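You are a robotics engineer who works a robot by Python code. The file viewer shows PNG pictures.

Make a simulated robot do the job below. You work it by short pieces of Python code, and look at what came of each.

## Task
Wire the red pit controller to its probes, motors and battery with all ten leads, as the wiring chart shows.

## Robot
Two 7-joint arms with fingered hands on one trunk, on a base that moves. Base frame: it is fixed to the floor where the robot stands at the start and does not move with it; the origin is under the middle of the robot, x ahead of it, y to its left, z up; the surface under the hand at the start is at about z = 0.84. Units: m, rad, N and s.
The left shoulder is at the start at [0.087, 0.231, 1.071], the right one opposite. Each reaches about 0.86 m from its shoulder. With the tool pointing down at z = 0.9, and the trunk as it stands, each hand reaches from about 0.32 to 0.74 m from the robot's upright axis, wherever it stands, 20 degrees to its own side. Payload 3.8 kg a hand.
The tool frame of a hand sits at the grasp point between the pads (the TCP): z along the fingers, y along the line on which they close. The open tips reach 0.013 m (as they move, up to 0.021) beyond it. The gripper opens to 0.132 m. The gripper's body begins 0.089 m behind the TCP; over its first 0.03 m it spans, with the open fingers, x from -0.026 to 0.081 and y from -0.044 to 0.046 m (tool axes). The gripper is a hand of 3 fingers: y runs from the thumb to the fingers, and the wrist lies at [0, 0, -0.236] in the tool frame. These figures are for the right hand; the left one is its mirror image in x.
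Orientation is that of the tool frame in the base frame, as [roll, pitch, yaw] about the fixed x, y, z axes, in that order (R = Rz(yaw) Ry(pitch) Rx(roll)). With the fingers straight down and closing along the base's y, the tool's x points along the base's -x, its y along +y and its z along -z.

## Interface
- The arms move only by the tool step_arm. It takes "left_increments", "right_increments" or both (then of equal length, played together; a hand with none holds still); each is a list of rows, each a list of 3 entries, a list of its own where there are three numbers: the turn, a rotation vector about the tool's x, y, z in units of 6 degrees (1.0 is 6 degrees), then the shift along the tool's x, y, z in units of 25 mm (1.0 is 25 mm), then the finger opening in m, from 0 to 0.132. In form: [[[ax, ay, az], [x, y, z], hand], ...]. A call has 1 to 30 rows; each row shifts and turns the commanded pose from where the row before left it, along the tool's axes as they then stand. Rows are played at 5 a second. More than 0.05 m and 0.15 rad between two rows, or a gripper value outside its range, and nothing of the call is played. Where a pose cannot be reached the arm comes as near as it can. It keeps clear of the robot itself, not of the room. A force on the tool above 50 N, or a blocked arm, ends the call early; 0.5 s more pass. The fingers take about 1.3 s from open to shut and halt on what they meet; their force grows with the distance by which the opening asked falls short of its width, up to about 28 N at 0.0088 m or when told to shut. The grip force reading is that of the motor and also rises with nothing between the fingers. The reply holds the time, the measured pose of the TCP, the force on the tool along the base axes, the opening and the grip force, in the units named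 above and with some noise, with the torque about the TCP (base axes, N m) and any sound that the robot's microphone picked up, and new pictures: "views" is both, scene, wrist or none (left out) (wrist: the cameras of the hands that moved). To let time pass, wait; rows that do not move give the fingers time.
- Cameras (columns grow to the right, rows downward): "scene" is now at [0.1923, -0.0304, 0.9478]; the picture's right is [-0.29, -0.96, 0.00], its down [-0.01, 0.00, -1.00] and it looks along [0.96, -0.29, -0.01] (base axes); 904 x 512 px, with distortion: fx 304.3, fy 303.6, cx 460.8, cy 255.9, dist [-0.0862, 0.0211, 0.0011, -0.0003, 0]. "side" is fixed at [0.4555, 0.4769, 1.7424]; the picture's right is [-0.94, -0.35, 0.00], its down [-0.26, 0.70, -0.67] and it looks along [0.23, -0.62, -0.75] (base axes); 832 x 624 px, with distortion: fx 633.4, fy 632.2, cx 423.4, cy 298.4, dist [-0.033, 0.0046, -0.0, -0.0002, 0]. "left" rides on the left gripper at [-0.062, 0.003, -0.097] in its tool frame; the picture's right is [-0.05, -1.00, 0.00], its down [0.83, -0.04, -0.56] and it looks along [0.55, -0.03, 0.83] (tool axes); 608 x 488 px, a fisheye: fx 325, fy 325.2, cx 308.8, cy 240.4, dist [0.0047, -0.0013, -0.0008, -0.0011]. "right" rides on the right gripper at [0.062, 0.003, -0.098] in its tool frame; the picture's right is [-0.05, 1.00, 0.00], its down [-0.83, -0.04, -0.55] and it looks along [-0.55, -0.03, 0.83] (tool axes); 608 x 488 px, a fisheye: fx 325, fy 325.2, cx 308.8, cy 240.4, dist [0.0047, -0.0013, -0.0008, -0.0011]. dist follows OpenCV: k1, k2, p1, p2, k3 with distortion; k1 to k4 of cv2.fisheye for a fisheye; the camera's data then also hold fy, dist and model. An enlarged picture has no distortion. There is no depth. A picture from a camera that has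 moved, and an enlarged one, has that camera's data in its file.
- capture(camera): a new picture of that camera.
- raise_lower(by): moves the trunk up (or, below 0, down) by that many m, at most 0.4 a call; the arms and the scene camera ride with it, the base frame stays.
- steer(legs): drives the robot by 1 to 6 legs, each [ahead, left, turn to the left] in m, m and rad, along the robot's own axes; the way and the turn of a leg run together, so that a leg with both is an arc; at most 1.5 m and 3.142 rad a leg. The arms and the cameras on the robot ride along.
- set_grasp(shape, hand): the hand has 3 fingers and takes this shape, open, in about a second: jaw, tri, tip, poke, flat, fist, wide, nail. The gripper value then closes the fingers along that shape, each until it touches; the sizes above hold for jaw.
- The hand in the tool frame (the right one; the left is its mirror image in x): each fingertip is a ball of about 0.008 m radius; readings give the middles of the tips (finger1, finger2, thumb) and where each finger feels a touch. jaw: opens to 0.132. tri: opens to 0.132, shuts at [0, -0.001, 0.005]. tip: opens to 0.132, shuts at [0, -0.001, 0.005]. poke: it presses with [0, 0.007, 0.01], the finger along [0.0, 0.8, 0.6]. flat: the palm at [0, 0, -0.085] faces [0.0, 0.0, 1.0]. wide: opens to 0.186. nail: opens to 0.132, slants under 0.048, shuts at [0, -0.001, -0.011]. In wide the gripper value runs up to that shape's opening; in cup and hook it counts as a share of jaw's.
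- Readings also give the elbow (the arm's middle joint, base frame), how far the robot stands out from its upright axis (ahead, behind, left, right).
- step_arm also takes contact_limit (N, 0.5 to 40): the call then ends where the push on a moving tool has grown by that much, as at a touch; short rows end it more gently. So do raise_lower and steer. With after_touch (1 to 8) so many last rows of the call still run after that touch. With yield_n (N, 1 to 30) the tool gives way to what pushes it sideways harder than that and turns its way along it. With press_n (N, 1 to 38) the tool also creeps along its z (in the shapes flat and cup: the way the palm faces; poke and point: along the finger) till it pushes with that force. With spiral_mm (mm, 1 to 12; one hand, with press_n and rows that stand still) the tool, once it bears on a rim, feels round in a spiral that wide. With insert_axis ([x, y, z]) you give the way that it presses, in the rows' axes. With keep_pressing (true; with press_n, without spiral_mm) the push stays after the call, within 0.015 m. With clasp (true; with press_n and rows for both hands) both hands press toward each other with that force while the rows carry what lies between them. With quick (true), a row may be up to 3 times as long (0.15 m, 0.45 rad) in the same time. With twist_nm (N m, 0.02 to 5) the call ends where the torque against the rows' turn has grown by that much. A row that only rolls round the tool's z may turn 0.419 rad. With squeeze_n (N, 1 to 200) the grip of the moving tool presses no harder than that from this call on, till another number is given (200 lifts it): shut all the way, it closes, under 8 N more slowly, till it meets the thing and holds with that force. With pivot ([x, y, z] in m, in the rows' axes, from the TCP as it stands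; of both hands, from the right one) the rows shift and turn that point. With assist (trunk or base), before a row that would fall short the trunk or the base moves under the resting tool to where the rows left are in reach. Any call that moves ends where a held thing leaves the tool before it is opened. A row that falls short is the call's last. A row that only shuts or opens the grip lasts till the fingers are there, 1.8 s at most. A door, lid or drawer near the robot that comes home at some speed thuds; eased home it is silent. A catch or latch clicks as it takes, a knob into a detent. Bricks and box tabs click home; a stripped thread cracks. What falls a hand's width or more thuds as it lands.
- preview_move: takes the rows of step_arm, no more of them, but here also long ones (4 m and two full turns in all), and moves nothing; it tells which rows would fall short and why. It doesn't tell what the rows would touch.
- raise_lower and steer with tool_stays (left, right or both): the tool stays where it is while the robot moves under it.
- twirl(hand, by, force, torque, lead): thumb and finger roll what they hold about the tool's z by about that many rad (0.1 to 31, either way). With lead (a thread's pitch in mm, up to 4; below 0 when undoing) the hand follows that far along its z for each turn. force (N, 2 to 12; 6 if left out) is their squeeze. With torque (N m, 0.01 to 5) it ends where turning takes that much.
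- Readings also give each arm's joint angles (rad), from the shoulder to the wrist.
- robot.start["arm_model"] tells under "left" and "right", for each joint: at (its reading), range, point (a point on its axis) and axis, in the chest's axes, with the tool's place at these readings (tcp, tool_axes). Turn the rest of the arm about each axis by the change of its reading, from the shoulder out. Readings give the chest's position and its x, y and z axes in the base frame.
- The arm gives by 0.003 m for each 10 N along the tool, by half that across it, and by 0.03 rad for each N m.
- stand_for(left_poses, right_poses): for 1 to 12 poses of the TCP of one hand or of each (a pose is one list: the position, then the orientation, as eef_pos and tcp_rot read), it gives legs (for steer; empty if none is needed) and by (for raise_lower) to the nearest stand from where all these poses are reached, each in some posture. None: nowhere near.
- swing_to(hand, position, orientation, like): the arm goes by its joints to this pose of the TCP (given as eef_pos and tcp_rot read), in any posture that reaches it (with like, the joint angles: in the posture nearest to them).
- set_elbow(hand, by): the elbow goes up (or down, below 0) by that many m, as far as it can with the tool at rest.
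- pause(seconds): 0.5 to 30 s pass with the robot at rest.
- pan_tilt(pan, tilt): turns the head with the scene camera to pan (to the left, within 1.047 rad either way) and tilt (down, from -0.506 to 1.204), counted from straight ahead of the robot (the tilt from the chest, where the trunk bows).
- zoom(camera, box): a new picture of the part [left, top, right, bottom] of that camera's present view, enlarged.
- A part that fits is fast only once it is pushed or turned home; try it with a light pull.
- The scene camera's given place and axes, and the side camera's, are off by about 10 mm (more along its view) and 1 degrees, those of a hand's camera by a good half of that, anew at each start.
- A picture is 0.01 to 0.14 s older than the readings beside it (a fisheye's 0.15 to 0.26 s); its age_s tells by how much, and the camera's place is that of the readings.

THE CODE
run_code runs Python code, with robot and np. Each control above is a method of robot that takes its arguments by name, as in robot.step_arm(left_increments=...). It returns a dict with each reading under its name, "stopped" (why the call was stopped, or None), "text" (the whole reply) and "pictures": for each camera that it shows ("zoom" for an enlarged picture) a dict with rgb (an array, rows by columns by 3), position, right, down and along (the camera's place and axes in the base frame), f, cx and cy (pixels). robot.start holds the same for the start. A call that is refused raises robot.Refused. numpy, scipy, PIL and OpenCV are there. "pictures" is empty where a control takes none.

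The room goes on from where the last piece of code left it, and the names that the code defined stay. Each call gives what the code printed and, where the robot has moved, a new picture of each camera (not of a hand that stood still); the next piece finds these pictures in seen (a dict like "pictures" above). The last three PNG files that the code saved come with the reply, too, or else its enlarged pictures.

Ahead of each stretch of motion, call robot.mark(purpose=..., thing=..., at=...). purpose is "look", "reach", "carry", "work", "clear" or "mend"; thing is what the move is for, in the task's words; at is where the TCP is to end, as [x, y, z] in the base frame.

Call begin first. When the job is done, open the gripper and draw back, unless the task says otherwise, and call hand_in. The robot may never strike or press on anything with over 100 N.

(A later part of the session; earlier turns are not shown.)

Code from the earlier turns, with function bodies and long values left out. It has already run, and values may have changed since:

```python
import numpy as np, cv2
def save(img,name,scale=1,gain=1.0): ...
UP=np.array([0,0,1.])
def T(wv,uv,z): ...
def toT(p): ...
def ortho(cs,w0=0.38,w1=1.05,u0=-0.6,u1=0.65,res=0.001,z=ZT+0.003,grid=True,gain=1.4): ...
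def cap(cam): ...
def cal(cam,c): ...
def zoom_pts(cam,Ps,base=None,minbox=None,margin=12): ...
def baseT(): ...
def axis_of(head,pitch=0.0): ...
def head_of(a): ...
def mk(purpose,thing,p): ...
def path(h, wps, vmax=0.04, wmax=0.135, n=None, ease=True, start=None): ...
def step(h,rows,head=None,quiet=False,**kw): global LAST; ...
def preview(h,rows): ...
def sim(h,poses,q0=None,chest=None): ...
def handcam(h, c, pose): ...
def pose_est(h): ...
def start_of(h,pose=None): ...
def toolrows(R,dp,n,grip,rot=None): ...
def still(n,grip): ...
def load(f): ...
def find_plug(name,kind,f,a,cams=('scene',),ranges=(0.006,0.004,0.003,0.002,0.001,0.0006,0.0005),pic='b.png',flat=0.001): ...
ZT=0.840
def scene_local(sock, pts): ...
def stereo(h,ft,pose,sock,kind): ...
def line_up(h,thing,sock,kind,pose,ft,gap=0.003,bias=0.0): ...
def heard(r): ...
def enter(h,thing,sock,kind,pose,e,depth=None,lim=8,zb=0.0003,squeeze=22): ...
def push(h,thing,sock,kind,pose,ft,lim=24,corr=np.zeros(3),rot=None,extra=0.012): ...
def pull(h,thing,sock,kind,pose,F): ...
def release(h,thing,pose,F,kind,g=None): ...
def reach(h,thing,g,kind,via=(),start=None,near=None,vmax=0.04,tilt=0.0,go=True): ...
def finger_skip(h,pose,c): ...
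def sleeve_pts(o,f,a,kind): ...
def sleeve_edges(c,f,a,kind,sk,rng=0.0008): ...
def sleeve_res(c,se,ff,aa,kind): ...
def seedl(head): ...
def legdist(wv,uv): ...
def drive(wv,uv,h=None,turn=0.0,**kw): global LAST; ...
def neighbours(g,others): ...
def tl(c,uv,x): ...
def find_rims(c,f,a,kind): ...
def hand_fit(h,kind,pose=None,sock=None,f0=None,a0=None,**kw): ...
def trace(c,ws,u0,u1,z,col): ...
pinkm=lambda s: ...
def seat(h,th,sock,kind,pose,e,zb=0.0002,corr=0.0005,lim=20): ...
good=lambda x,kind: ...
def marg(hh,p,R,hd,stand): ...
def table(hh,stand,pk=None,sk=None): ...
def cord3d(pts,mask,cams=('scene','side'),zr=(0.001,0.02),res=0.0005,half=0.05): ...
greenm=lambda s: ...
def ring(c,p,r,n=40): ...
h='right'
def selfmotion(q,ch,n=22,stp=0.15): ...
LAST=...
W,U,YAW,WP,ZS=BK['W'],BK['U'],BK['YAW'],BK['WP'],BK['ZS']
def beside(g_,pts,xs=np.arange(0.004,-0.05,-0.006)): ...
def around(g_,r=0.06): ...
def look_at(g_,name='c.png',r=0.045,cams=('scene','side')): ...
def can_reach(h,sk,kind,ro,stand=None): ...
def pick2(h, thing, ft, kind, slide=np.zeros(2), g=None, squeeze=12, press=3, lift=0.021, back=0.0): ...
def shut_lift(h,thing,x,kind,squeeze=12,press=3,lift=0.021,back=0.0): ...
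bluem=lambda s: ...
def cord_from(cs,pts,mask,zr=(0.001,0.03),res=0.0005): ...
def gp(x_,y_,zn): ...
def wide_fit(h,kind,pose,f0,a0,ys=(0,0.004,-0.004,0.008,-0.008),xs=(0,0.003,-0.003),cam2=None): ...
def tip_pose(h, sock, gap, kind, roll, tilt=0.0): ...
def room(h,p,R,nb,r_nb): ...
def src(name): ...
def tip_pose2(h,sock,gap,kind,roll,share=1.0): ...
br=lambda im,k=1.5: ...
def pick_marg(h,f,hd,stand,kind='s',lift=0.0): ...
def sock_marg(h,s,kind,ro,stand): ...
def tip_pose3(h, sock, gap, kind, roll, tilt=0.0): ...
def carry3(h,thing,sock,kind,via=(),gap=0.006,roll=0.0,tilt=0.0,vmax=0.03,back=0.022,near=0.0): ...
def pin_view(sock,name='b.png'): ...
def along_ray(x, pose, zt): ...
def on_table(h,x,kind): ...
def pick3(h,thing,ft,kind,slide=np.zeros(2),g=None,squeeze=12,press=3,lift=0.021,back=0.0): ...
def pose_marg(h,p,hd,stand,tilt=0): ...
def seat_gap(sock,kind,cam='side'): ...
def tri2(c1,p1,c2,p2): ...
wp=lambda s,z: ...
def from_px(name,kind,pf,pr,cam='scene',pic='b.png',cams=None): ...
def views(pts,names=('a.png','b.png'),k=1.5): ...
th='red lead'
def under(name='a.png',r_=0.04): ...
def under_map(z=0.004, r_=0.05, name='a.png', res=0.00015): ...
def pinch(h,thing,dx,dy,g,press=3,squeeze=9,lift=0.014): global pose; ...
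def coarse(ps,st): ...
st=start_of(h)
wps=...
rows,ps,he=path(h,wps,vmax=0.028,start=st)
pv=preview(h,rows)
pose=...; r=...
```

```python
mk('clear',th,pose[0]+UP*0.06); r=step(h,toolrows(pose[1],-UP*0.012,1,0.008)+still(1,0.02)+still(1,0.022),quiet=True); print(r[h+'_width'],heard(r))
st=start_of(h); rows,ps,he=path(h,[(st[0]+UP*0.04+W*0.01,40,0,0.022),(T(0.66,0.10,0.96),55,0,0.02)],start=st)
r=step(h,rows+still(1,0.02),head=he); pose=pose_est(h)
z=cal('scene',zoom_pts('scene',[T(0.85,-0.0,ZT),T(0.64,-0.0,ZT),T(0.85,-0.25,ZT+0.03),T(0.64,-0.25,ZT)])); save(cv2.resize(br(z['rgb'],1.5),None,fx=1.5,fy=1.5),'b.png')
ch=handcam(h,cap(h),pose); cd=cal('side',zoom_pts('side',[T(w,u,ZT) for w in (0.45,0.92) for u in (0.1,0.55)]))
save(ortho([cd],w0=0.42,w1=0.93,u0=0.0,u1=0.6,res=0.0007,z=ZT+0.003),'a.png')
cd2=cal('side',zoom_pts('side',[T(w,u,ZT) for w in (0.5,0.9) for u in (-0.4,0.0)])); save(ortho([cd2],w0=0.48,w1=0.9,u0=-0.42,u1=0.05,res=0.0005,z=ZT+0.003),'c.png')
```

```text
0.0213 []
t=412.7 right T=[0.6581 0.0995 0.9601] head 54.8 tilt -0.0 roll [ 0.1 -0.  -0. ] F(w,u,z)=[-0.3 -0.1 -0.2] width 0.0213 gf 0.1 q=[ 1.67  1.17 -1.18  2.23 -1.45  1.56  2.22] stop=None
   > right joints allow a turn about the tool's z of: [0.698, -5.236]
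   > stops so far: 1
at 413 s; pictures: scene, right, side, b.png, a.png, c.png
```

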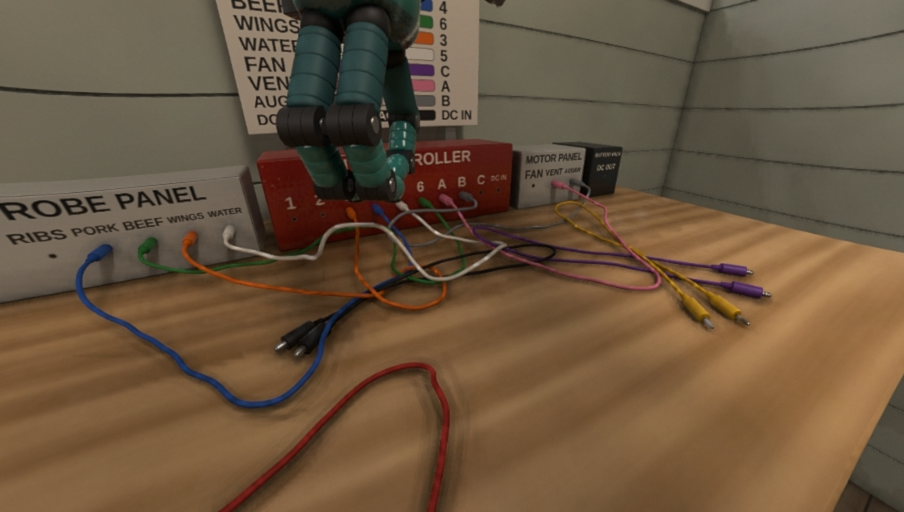

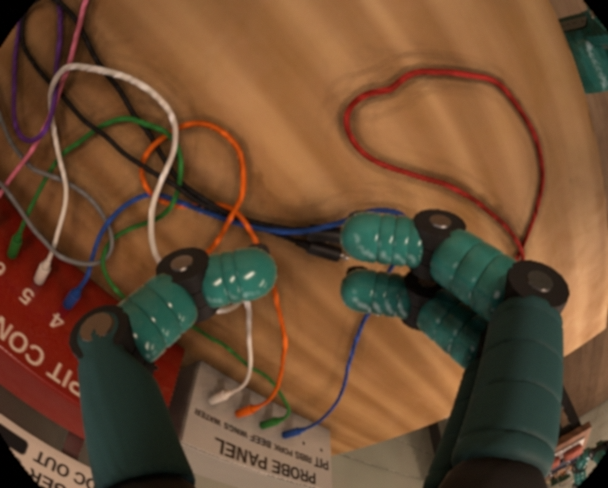

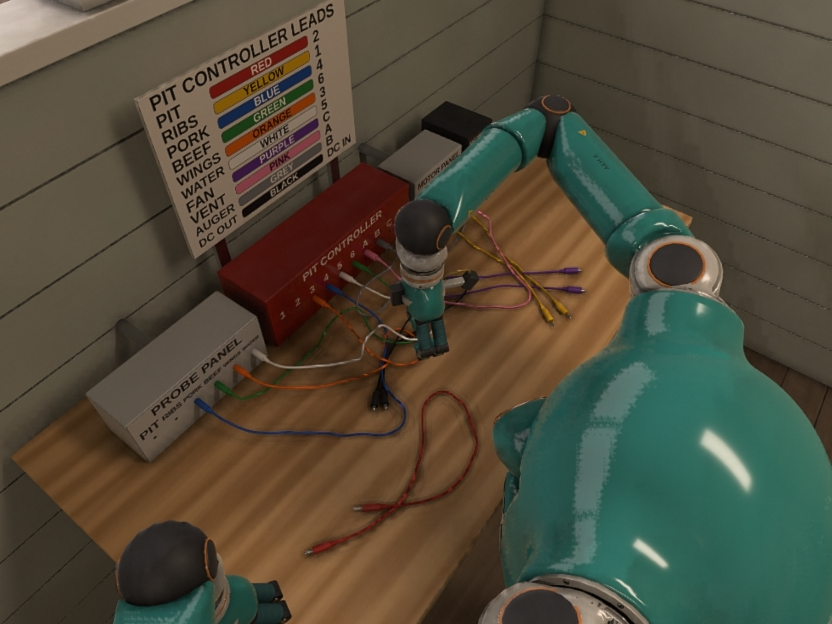

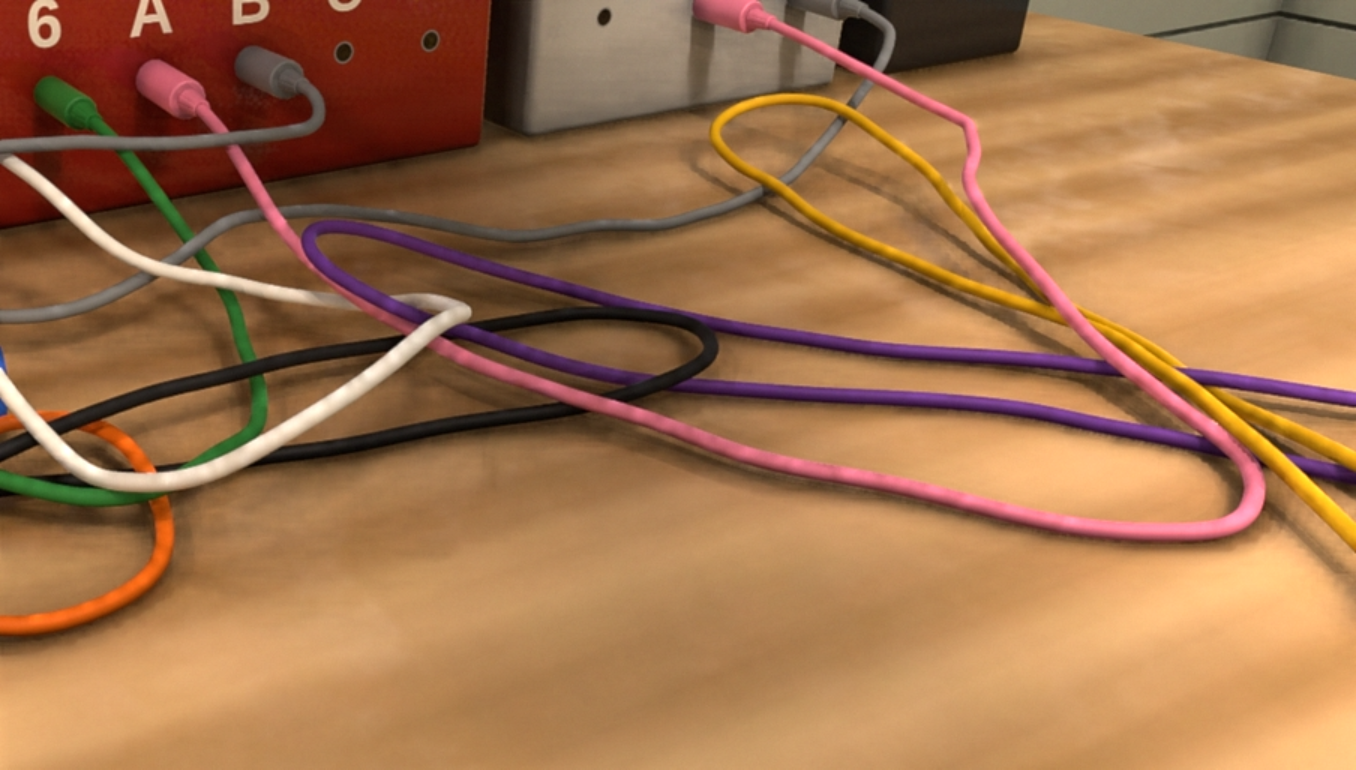

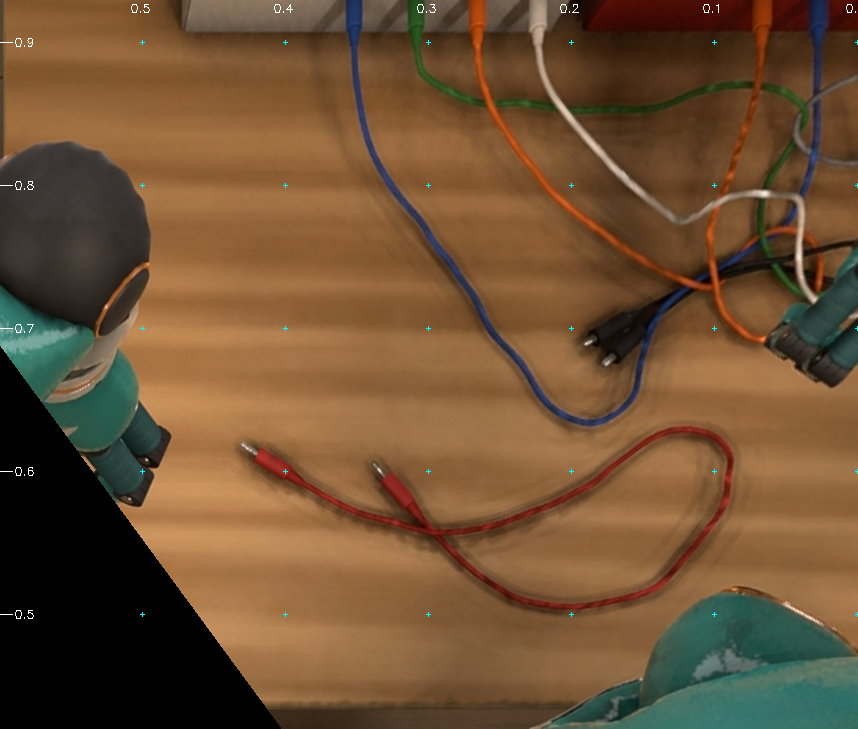

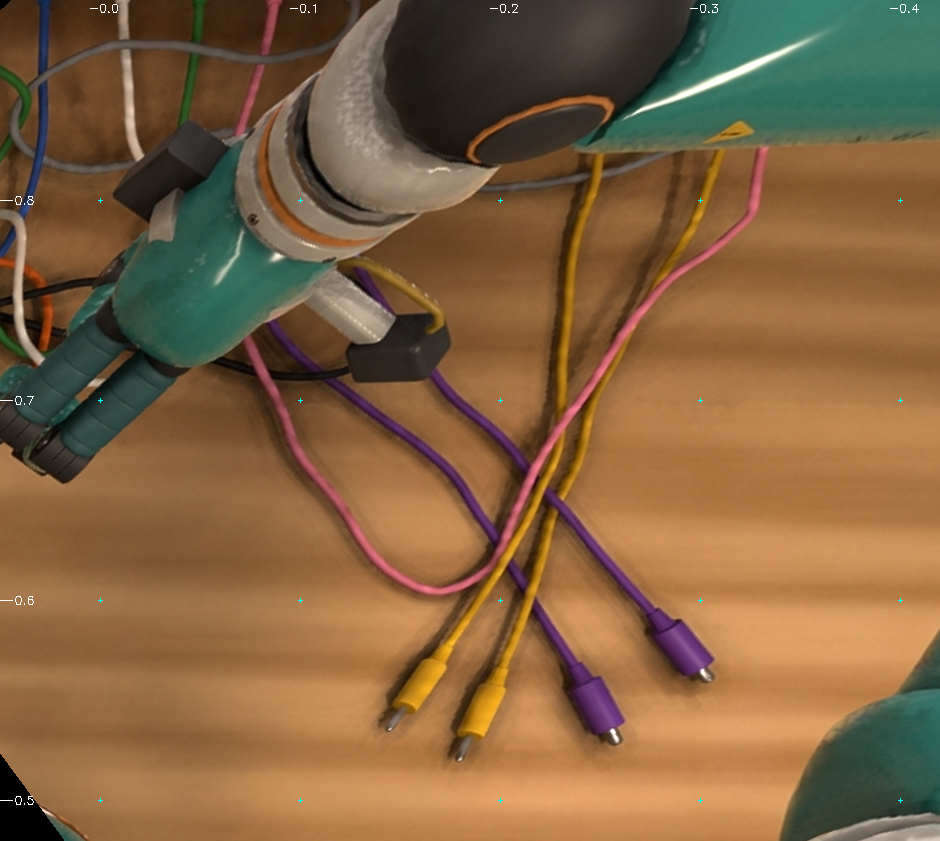

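```python
gR2=find_plug('R2','s',T(0.611,0.42,ZT+0.0055),axis_of(60),cams=('side',),pic='a.png'); gR1=find_plug('R1','s',T(0.597,0.33,ZT+0.0055),axis_of(40),cams=('side',),pic='b.png')
b=tuple(baseT())
for stand in [b,(0.263,0.317,24),(0.275,0.27,24),(0.27,0.1,0),(0.27,0.0,0)]:
    print(np.round(stand,2))
    for hh in ('right','left'):
        print('   ',hh,'R2',pick_marg(hh,gR2['f'],head_of(gR2['a'])[0],stand),'R1',[pick_marg(hh,gR1['f'],hd,stand) for hd in (40,70,100)],{s:sock_marg(hh,s,'s',ro,stand) for s,ro in (('2',-12.5),('1',-12.5),('RIBS',-10),('PIT',-10))})
```

```text
R2 f(T)=[0.6111 0.4207 0.8454] head 57.4 pitch -0.0 n=58 rms=0.05
R1 f(T)=[0.5954 0.3314 0.8454] head 40.7 pitch -0.0 n=61 rms=0.03
[0.27 0.19 9.38]
    right R2 0.56 R1 [np.float64(0.17), np.float64(0.65), np.float64(0.68)] {'2': np.float64(0.54), '1': np.float64(0.52), 'RIBS': None, 'PIT': None}
    left R2 None R1 [None, None, None] {'2': None, '1': None, 'RIBS': np.float64(0.45), 'PIT': np.float64(0.41)}
[ 0.26  0.32 24.  ]
    right R2 0.36 R1 [np.float64(0.06), np.float64(0.09), np.float64(0.12)] {'2': np.float64(0.57), '1': np.float64(0.52), 'RIBS': np.float64(0.48), 'PIT': np.float64(0.48)}
    left R2 0.04 R1 [np.float64(0.16), np.float64(0.07), None] {'2': None, '1': None, 'RIBS': None, 'PIT': None}
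[ 0.28  0.27 24.  ]
    right R2 0.33 R1 [None, np.float64(0.19), np.float64(0.21)] {'2': np.float64(0.47), '1': np.float64(0.43), 'RIBS': np.float64(0.5), 'PIT': None}
    left R2 None R1 [np.float64(0.18), np.float64(0.1), None] {'2': None, '1': None, 'RIBS': None, 'PIT': None}
[0.27 0.1  0.  ]
    right R2 None R1 [np.float64(0.35), np.float64(0.37), np.float64(0.37)] {'2': None, '1': None, 'RIBS': None, 'PIT': None}
    left R2 None R1 [None, None, None] {'2': np.float64(0.72), '1': np.float64(0.79), 'RIBS': np.float64(0.71), 'PIT': np.float64(0.67)}
[0.27 0.   0.  ]
    right R2 None R1 [None, None, None] {'2': None, '1': None, 'RIBS': None, 'PIT': None}
    left R2 None R1 [None, None, None] {'2': np.float64(0.79), '1': np.float64(0.79), 'RIBS': np.float64(0.5), 'PIT': None}
at 413 s; pictures: a.png, b.png
```

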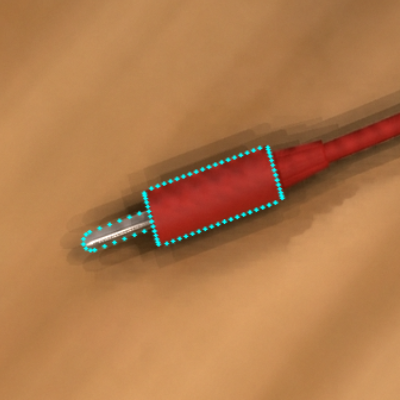

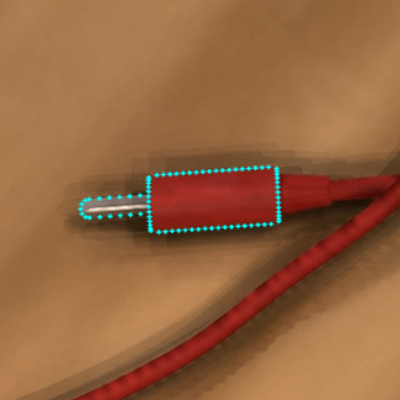

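```python
th='black lead'; g=0.014; pg=T(0.738,-0.14,0.868); mk('reach',th,pg-UP*0.028)
st=start_of(h); rows,ps,he=path(h,[(T(0.725,-0.10,0.93),25,0,g),(pg+UP*0.02,12,0,g),(pg,12,0,g)],start=st)
pv=preview(h,rows); print(len(rows),pv.split('\n')[0][:300],sim(h,ps)[1:])
if pv.startswith('every'):
    r=step(h,rows+still(2,g),head=he,quiet=True); pose=pose_est(h); print(toT(pose[0])); c1=under_map(0.005,r_=0.06,res=0.00017)
    z=cal('scene',zoom_pts('scene',[pg+UP*0.01+W*0.05,pg-UP*0.03-W*0.05,pg+U*0.05,pg-U*0.05])); save(br(z['rgb'],1.5),'b.png')
```

```text
9 every row is in reach (np.float64(0.0), np.float64(0.27))
[ 0.7396 -0.1392  0.8682]
at 415 s; pictures: scene, right, side, a.png, b.png
```

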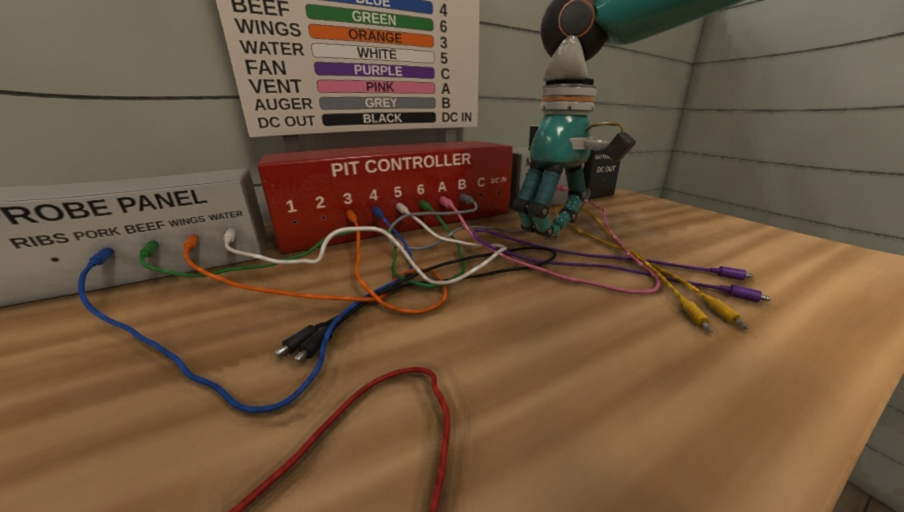

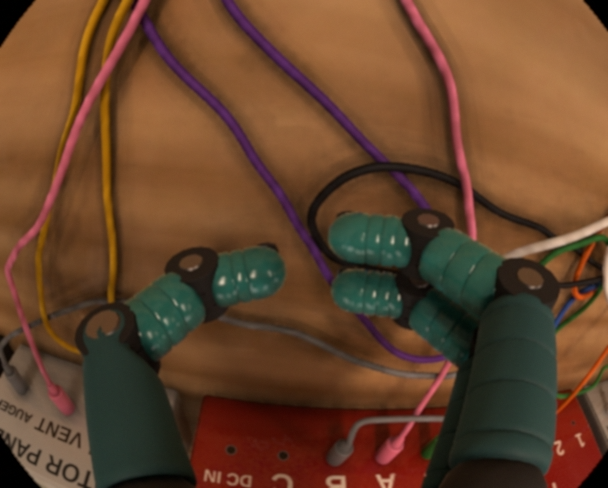

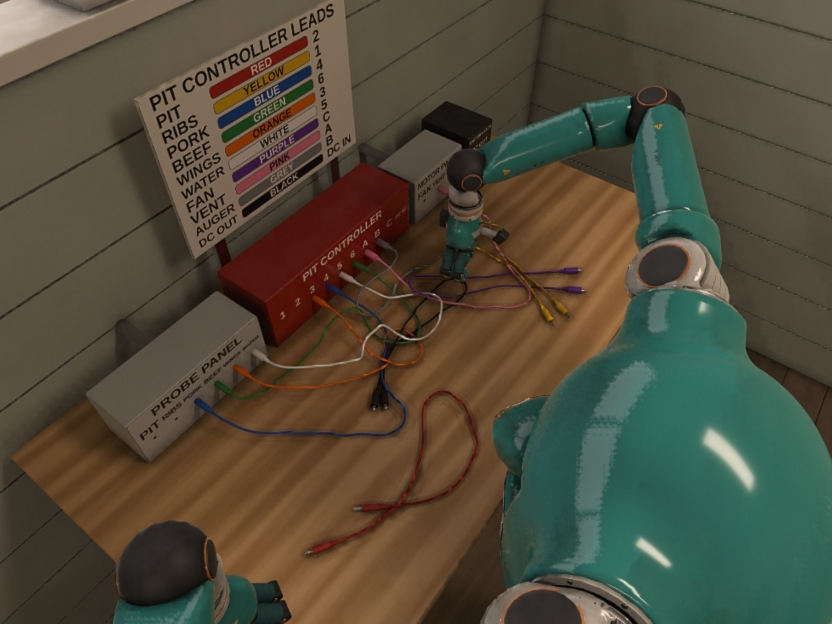

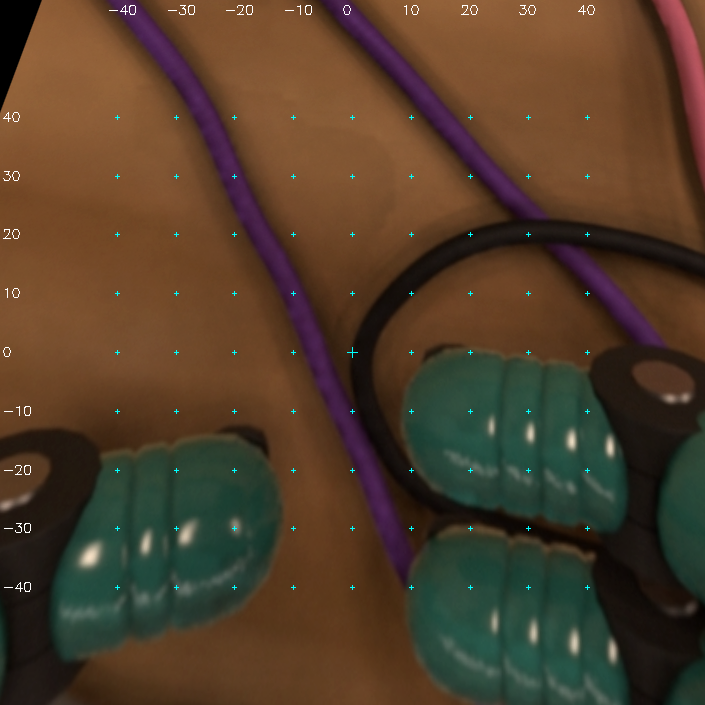

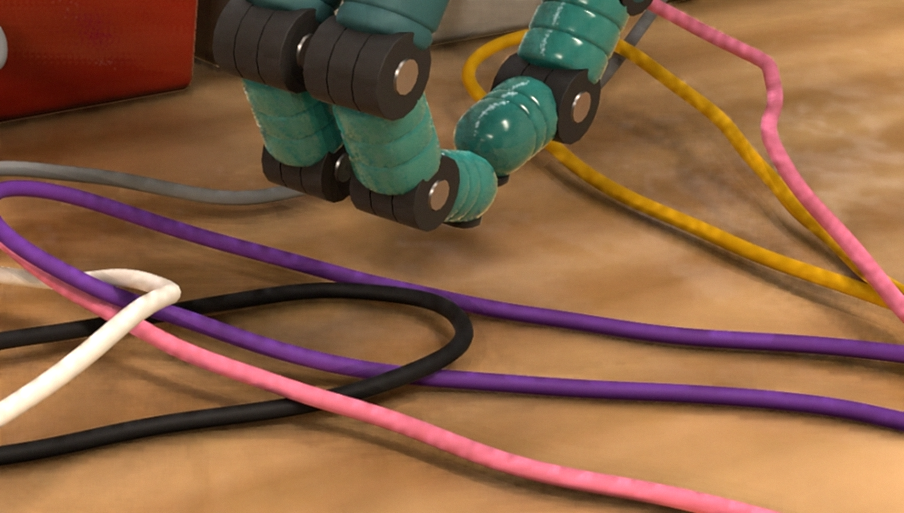

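```python
p,R=pose; g=0.012; pg=p+R@np.array([0.0115,0.0115,0]); pg[2]=0.856; print(toT(pg),LAST[h+'_joint angles'])
st=start_of(h); rows,ps,he=path(h,[(pg,-33,0,g)],start=st)
pv=preview(h,rows); print(len(rows),pv.split('\n')[0][:300],sim(h,ps)); mk('reach',th,pg-UP*0.018)
if pv.startswith('every'):
    r=step(h,rows+still(2,g),head=he,quiet=True); pose=pose_est(h); print(toT(pose[0]),LAST[h+'_joint angles']); c1=under_map(0.006,r_=0.05)
```

```text
[ 0.7259 -0.1304  0.856 ] [1.279, 1.648, -1.265, 1.939, -1.518, 1.232, 2.121]
7 every row is in reach (array([ 1.2515,  1.6491, -1.2763,  2.0038, -1.5625,  1.1957,  2.9771]), np.float64(0.0), np.float64(0.02))
[ 0.7245 -0.13    0.8572] [1.236, 1.649, -1.251, 2.0, -1.56, 1.208, 2.976]
at 417 s; pictures: scene, right, side, a.png
```

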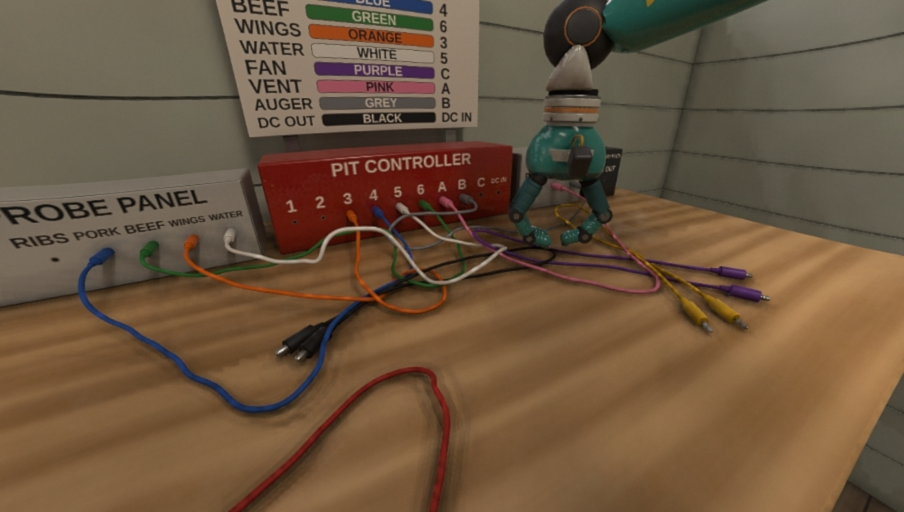

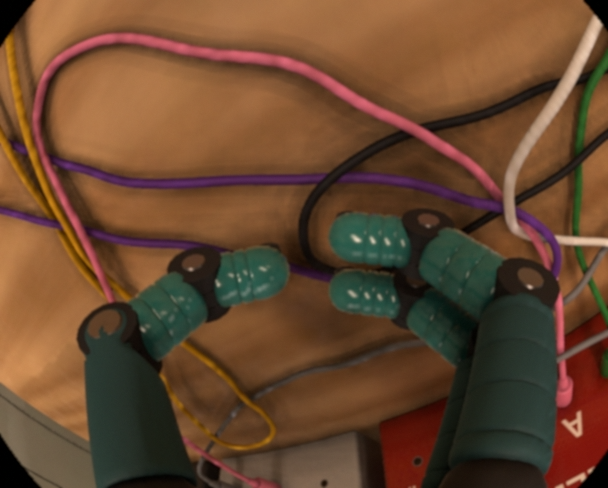

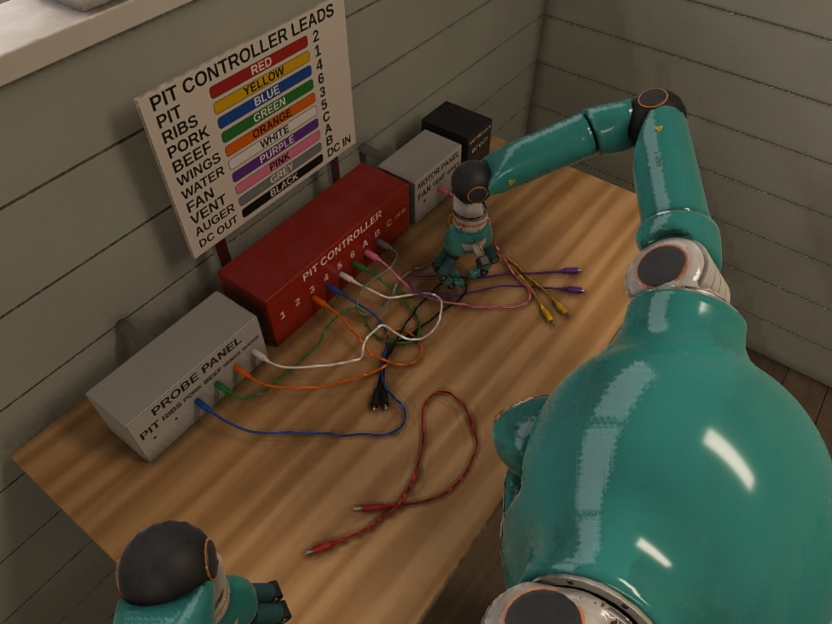

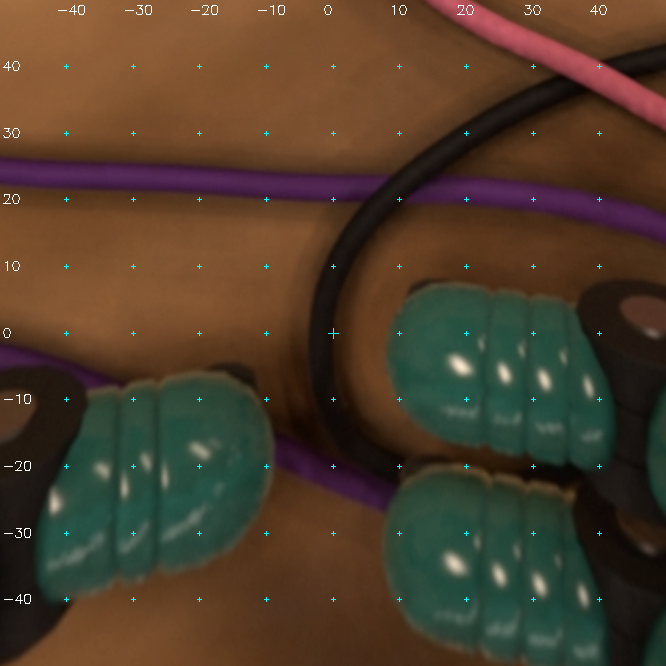

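```python
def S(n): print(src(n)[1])
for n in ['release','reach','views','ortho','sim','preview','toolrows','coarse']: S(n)
```

```text
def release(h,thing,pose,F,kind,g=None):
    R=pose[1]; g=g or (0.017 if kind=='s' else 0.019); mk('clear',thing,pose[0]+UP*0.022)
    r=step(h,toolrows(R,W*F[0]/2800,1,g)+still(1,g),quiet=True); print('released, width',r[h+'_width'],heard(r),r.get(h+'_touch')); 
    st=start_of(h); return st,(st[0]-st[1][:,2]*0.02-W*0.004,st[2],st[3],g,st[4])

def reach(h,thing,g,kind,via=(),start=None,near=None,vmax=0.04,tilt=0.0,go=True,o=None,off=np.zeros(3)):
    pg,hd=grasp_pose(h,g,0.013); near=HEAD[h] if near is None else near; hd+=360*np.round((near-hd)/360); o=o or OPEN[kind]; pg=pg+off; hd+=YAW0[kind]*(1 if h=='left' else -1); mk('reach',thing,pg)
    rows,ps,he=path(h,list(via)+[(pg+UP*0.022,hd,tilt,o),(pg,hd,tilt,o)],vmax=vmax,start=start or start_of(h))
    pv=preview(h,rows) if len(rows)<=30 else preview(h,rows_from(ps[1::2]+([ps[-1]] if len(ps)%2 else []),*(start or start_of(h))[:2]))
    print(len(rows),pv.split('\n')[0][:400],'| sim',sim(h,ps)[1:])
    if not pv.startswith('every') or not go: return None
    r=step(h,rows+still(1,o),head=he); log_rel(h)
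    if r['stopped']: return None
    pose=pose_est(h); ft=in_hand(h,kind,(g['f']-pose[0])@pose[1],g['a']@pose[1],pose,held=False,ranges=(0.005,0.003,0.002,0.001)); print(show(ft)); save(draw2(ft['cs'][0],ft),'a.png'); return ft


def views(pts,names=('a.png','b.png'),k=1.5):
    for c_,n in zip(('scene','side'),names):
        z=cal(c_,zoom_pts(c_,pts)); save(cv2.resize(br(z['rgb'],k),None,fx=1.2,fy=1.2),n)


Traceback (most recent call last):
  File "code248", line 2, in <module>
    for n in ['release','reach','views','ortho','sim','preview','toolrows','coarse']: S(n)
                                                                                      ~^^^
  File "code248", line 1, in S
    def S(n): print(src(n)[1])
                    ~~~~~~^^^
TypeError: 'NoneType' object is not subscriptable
at 417 s; pictures: none, as the robot has not moved
```

```python
under_map()
c=robot.capture(camera='side')['pictures']['side']; save(c['rgb'],'b.png')
c=robot.capture(camera='scene')['pictures']['scene']; save(c['rgb'],'c.png')
```

```text
at 417 s; pictures: a.png, b.png, c.png
```

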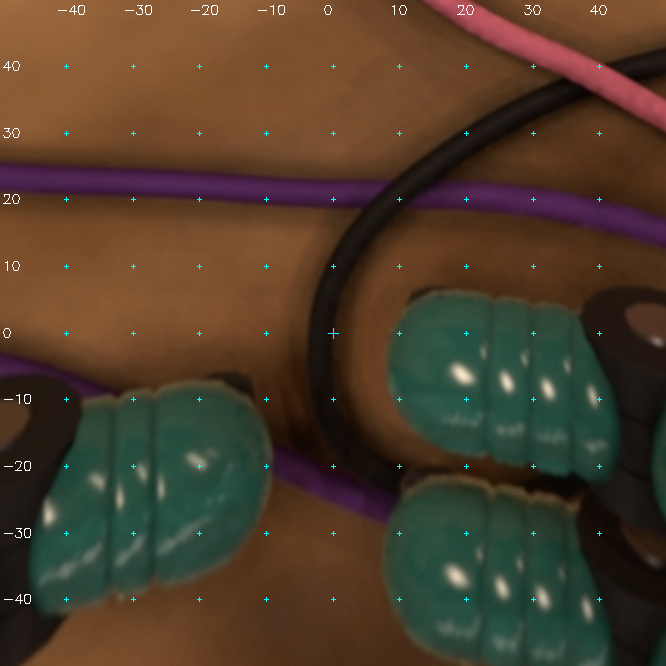

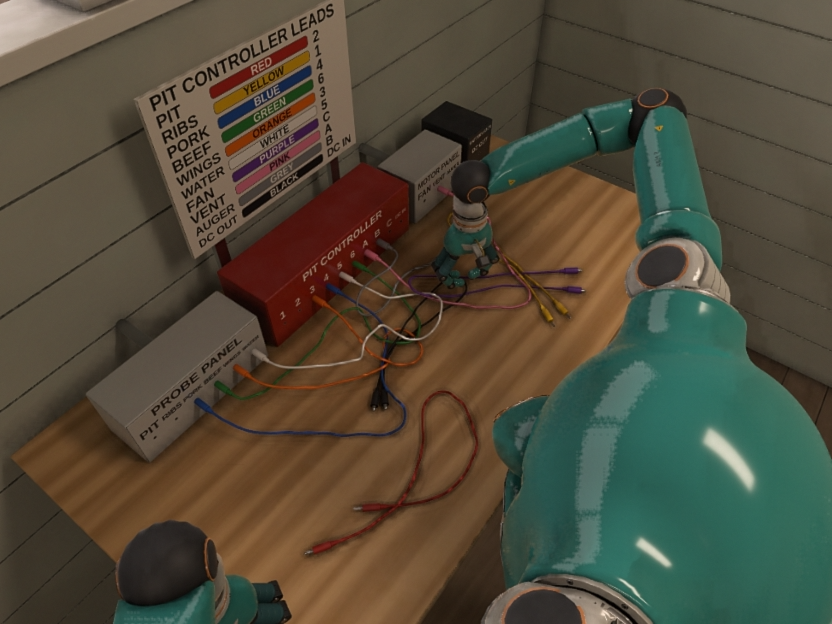

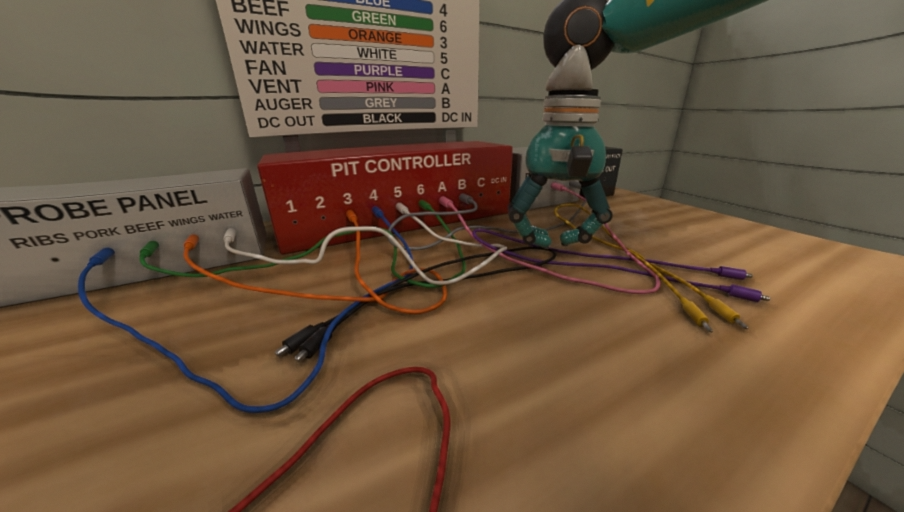

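```python
views([T(0.62,0.24,0.84),T(0.9,0.24,0.89),T(0.62,-0.22,0.84),T(0.9,-0.2,0.89)],k=1.4)
import glob
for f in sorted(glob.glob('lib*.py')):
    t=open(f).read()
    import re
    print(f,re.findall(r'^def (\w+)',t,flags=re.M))
```

```text
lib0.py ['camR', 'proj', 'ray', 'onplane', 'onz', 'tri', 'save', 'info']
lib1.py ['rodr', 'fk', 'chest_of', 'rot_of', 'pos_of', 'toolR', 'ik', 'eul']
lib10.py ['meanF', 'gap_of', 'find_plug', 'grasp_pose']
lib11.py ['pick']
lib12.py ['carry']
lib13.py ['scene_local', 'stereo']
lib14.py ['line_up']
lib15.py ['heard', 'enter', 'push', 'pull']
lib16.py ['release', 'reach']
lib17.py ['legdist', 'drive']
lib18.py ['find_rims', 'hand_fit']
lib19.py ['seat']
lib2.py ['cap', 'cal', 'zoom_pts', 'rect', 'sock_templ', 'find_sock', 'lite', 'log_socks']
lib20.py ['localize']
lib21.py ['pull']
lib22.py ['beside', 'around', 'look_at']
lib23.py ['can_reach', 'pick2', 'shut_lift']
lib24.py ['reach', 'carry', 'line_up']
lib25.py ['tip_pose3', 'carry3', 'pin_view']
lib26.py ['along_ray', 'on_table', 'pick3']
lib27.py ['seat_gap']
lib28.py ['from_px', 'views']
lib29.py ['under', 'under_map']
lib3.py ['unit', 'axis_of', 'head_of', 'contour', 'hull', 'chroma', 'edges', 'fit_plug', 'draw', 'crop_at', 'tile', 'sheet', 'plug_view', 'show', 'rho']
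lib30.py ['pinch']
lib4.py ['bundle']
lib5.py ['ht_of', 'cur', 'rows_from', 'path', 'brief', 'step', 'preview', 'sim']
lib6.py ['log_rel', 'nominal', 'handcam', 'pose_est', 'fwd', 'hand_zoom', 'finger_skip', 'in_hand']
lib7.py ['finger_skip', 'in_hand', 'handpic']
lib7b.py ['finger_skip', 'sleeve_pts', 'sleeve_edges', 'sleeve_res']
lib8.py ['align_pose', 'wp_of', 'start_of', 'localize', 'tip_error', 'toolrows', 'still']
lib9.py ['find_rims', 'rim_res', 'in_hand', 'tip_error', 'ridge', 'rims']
at 417 s; pictures: a.png, b.png
```

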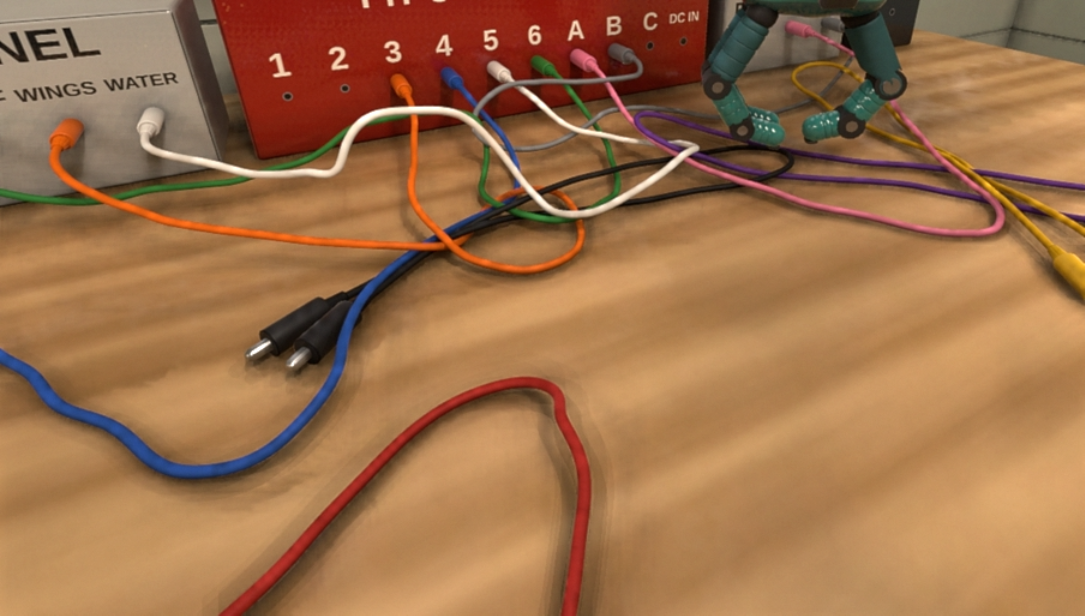

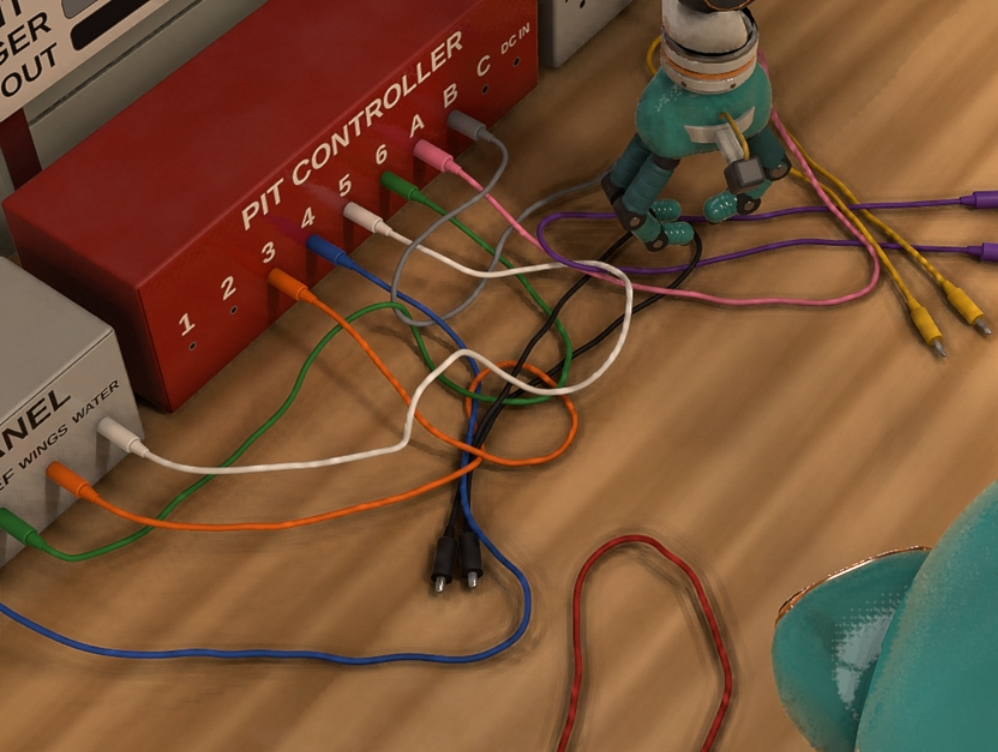

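```python
ok=pinch(h,th,-0.001,0.0003,g); print(ok)
```

```text
down [ 0.7266 -0.1311  0.8367] [0.0, 0.2, 4.4] [[0.012, 0.0148, -0.0036], [-0.0119, 0.0145, -0.0023], [0.0004, -0.0155, -0.0032]] None
up [ 0.7249 -0.1296  0.8512] [0.3, 0.8, 0.3] 0.0 8.9
True
at 421 s; pictures: scene, right, side, a.png, b.png
```

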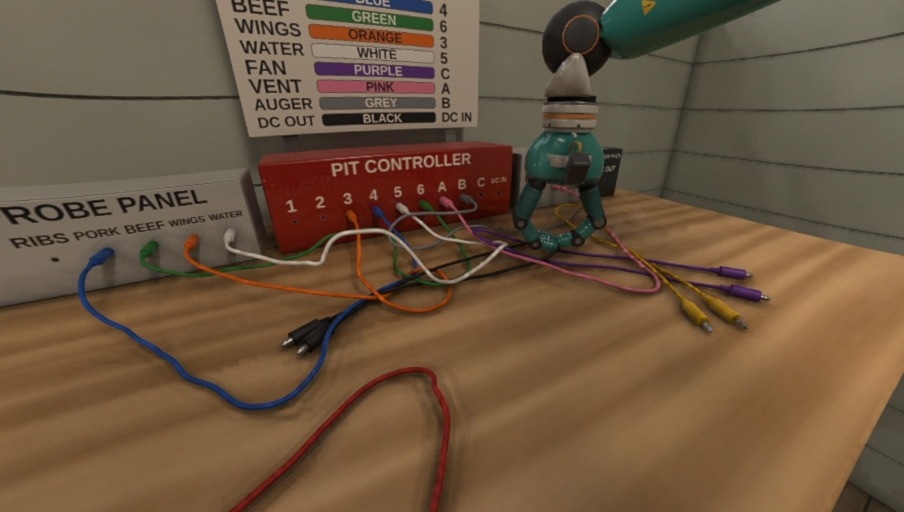

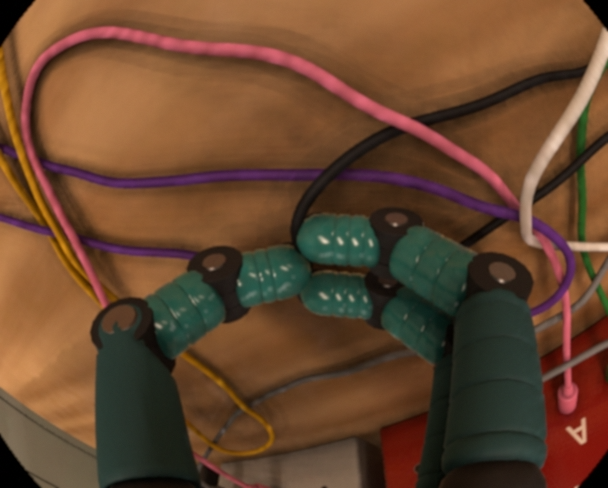

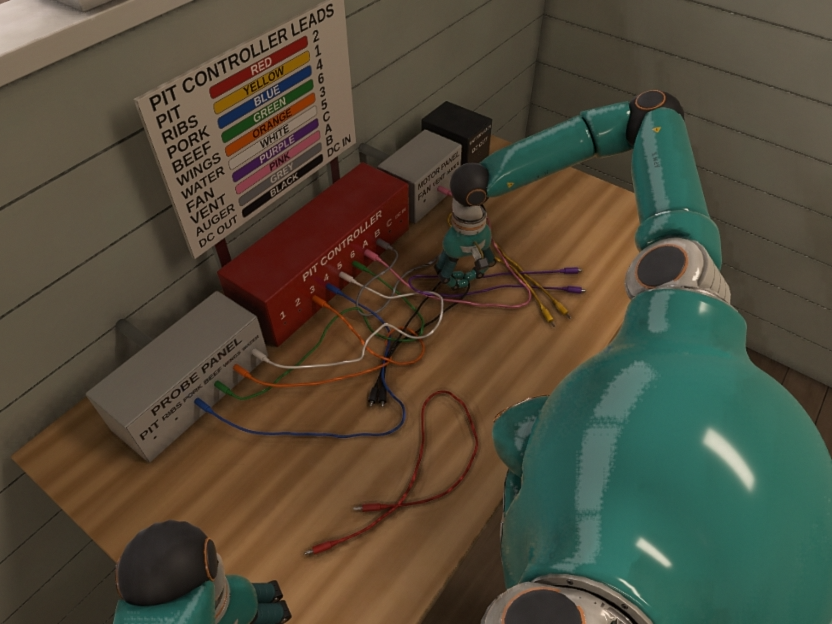

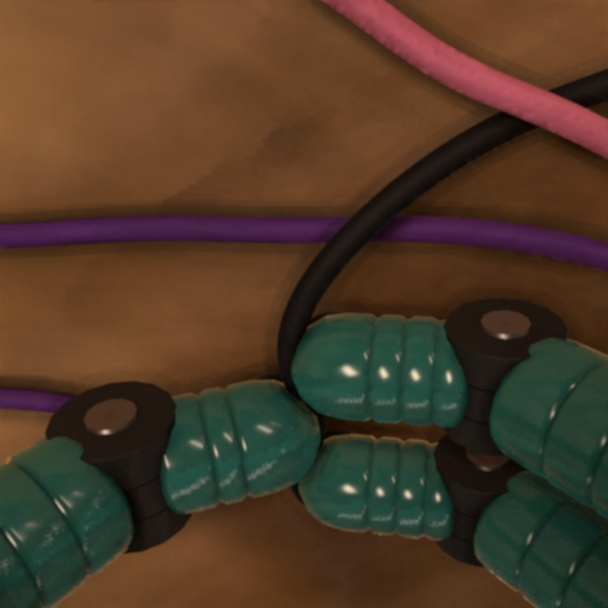

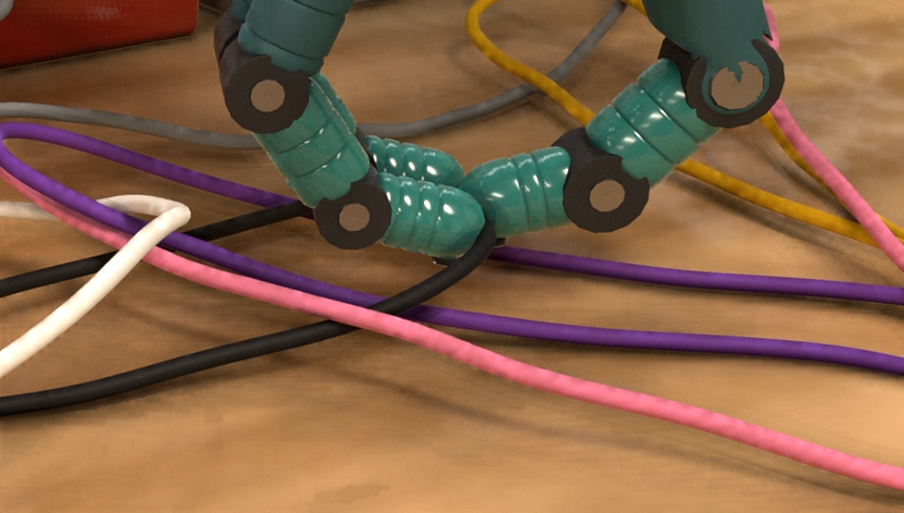

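```python
import inspect
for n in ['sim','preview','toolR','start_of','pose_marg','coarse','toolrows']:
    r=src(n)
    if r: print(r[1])
st=start_of(h)
for hd,tl in [(-15,30),(0,35),(20,35),(45,40)]:
    wps=[(T(0.72,-0.19,0.95),-33+0.2*(hd+33),0,0.0),(T(0.715,-0.26,1.08),-33+0.6*(hd+33),tl*0.5,0.0),(T(0.71,-0.32,1.27),hd,tl,0.0)]
    rows,ps,he=path(h,wps,start=st); print(hd,tl,len(rows),sim(h,ps)[1:],preview(h,rows).split('\n')[0][:300])
```

```text
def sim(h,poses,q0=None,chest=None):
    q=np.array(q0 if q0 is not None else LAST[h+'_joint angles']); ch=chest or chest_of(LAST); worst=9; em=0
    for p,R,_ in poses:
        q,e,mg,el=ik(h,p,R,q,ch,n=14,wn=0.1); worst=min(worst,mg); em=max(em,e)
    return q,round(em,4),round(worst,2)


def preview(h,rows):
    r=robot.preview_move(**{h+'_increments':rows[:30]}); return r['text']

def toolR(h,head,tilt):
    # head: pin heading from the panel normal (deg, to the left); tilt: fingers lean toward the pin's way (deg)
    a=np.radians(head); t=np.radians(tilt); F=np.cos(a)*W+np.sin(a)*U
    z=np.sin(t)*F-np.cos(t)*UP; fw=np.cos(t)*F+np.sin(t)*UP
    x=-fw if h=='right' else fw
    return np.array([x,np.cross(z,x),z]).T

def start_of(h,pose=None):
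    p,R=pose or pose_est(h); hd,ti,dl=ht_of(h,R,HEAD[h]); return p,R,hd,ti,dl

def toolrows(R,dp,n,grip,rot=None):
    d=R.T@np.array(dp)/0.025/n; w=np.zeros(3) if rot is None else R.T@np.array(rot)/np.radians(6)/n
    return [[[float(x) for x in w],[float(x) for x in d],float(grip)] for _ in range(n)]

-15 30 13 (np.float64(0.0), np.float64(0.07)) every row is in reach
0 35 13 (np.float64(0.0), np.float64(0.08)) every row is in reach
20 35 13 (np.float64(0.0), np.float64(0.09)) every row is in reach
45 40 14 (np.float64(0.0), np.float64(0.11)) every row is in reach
at 421 s; pictures: scene, side
```

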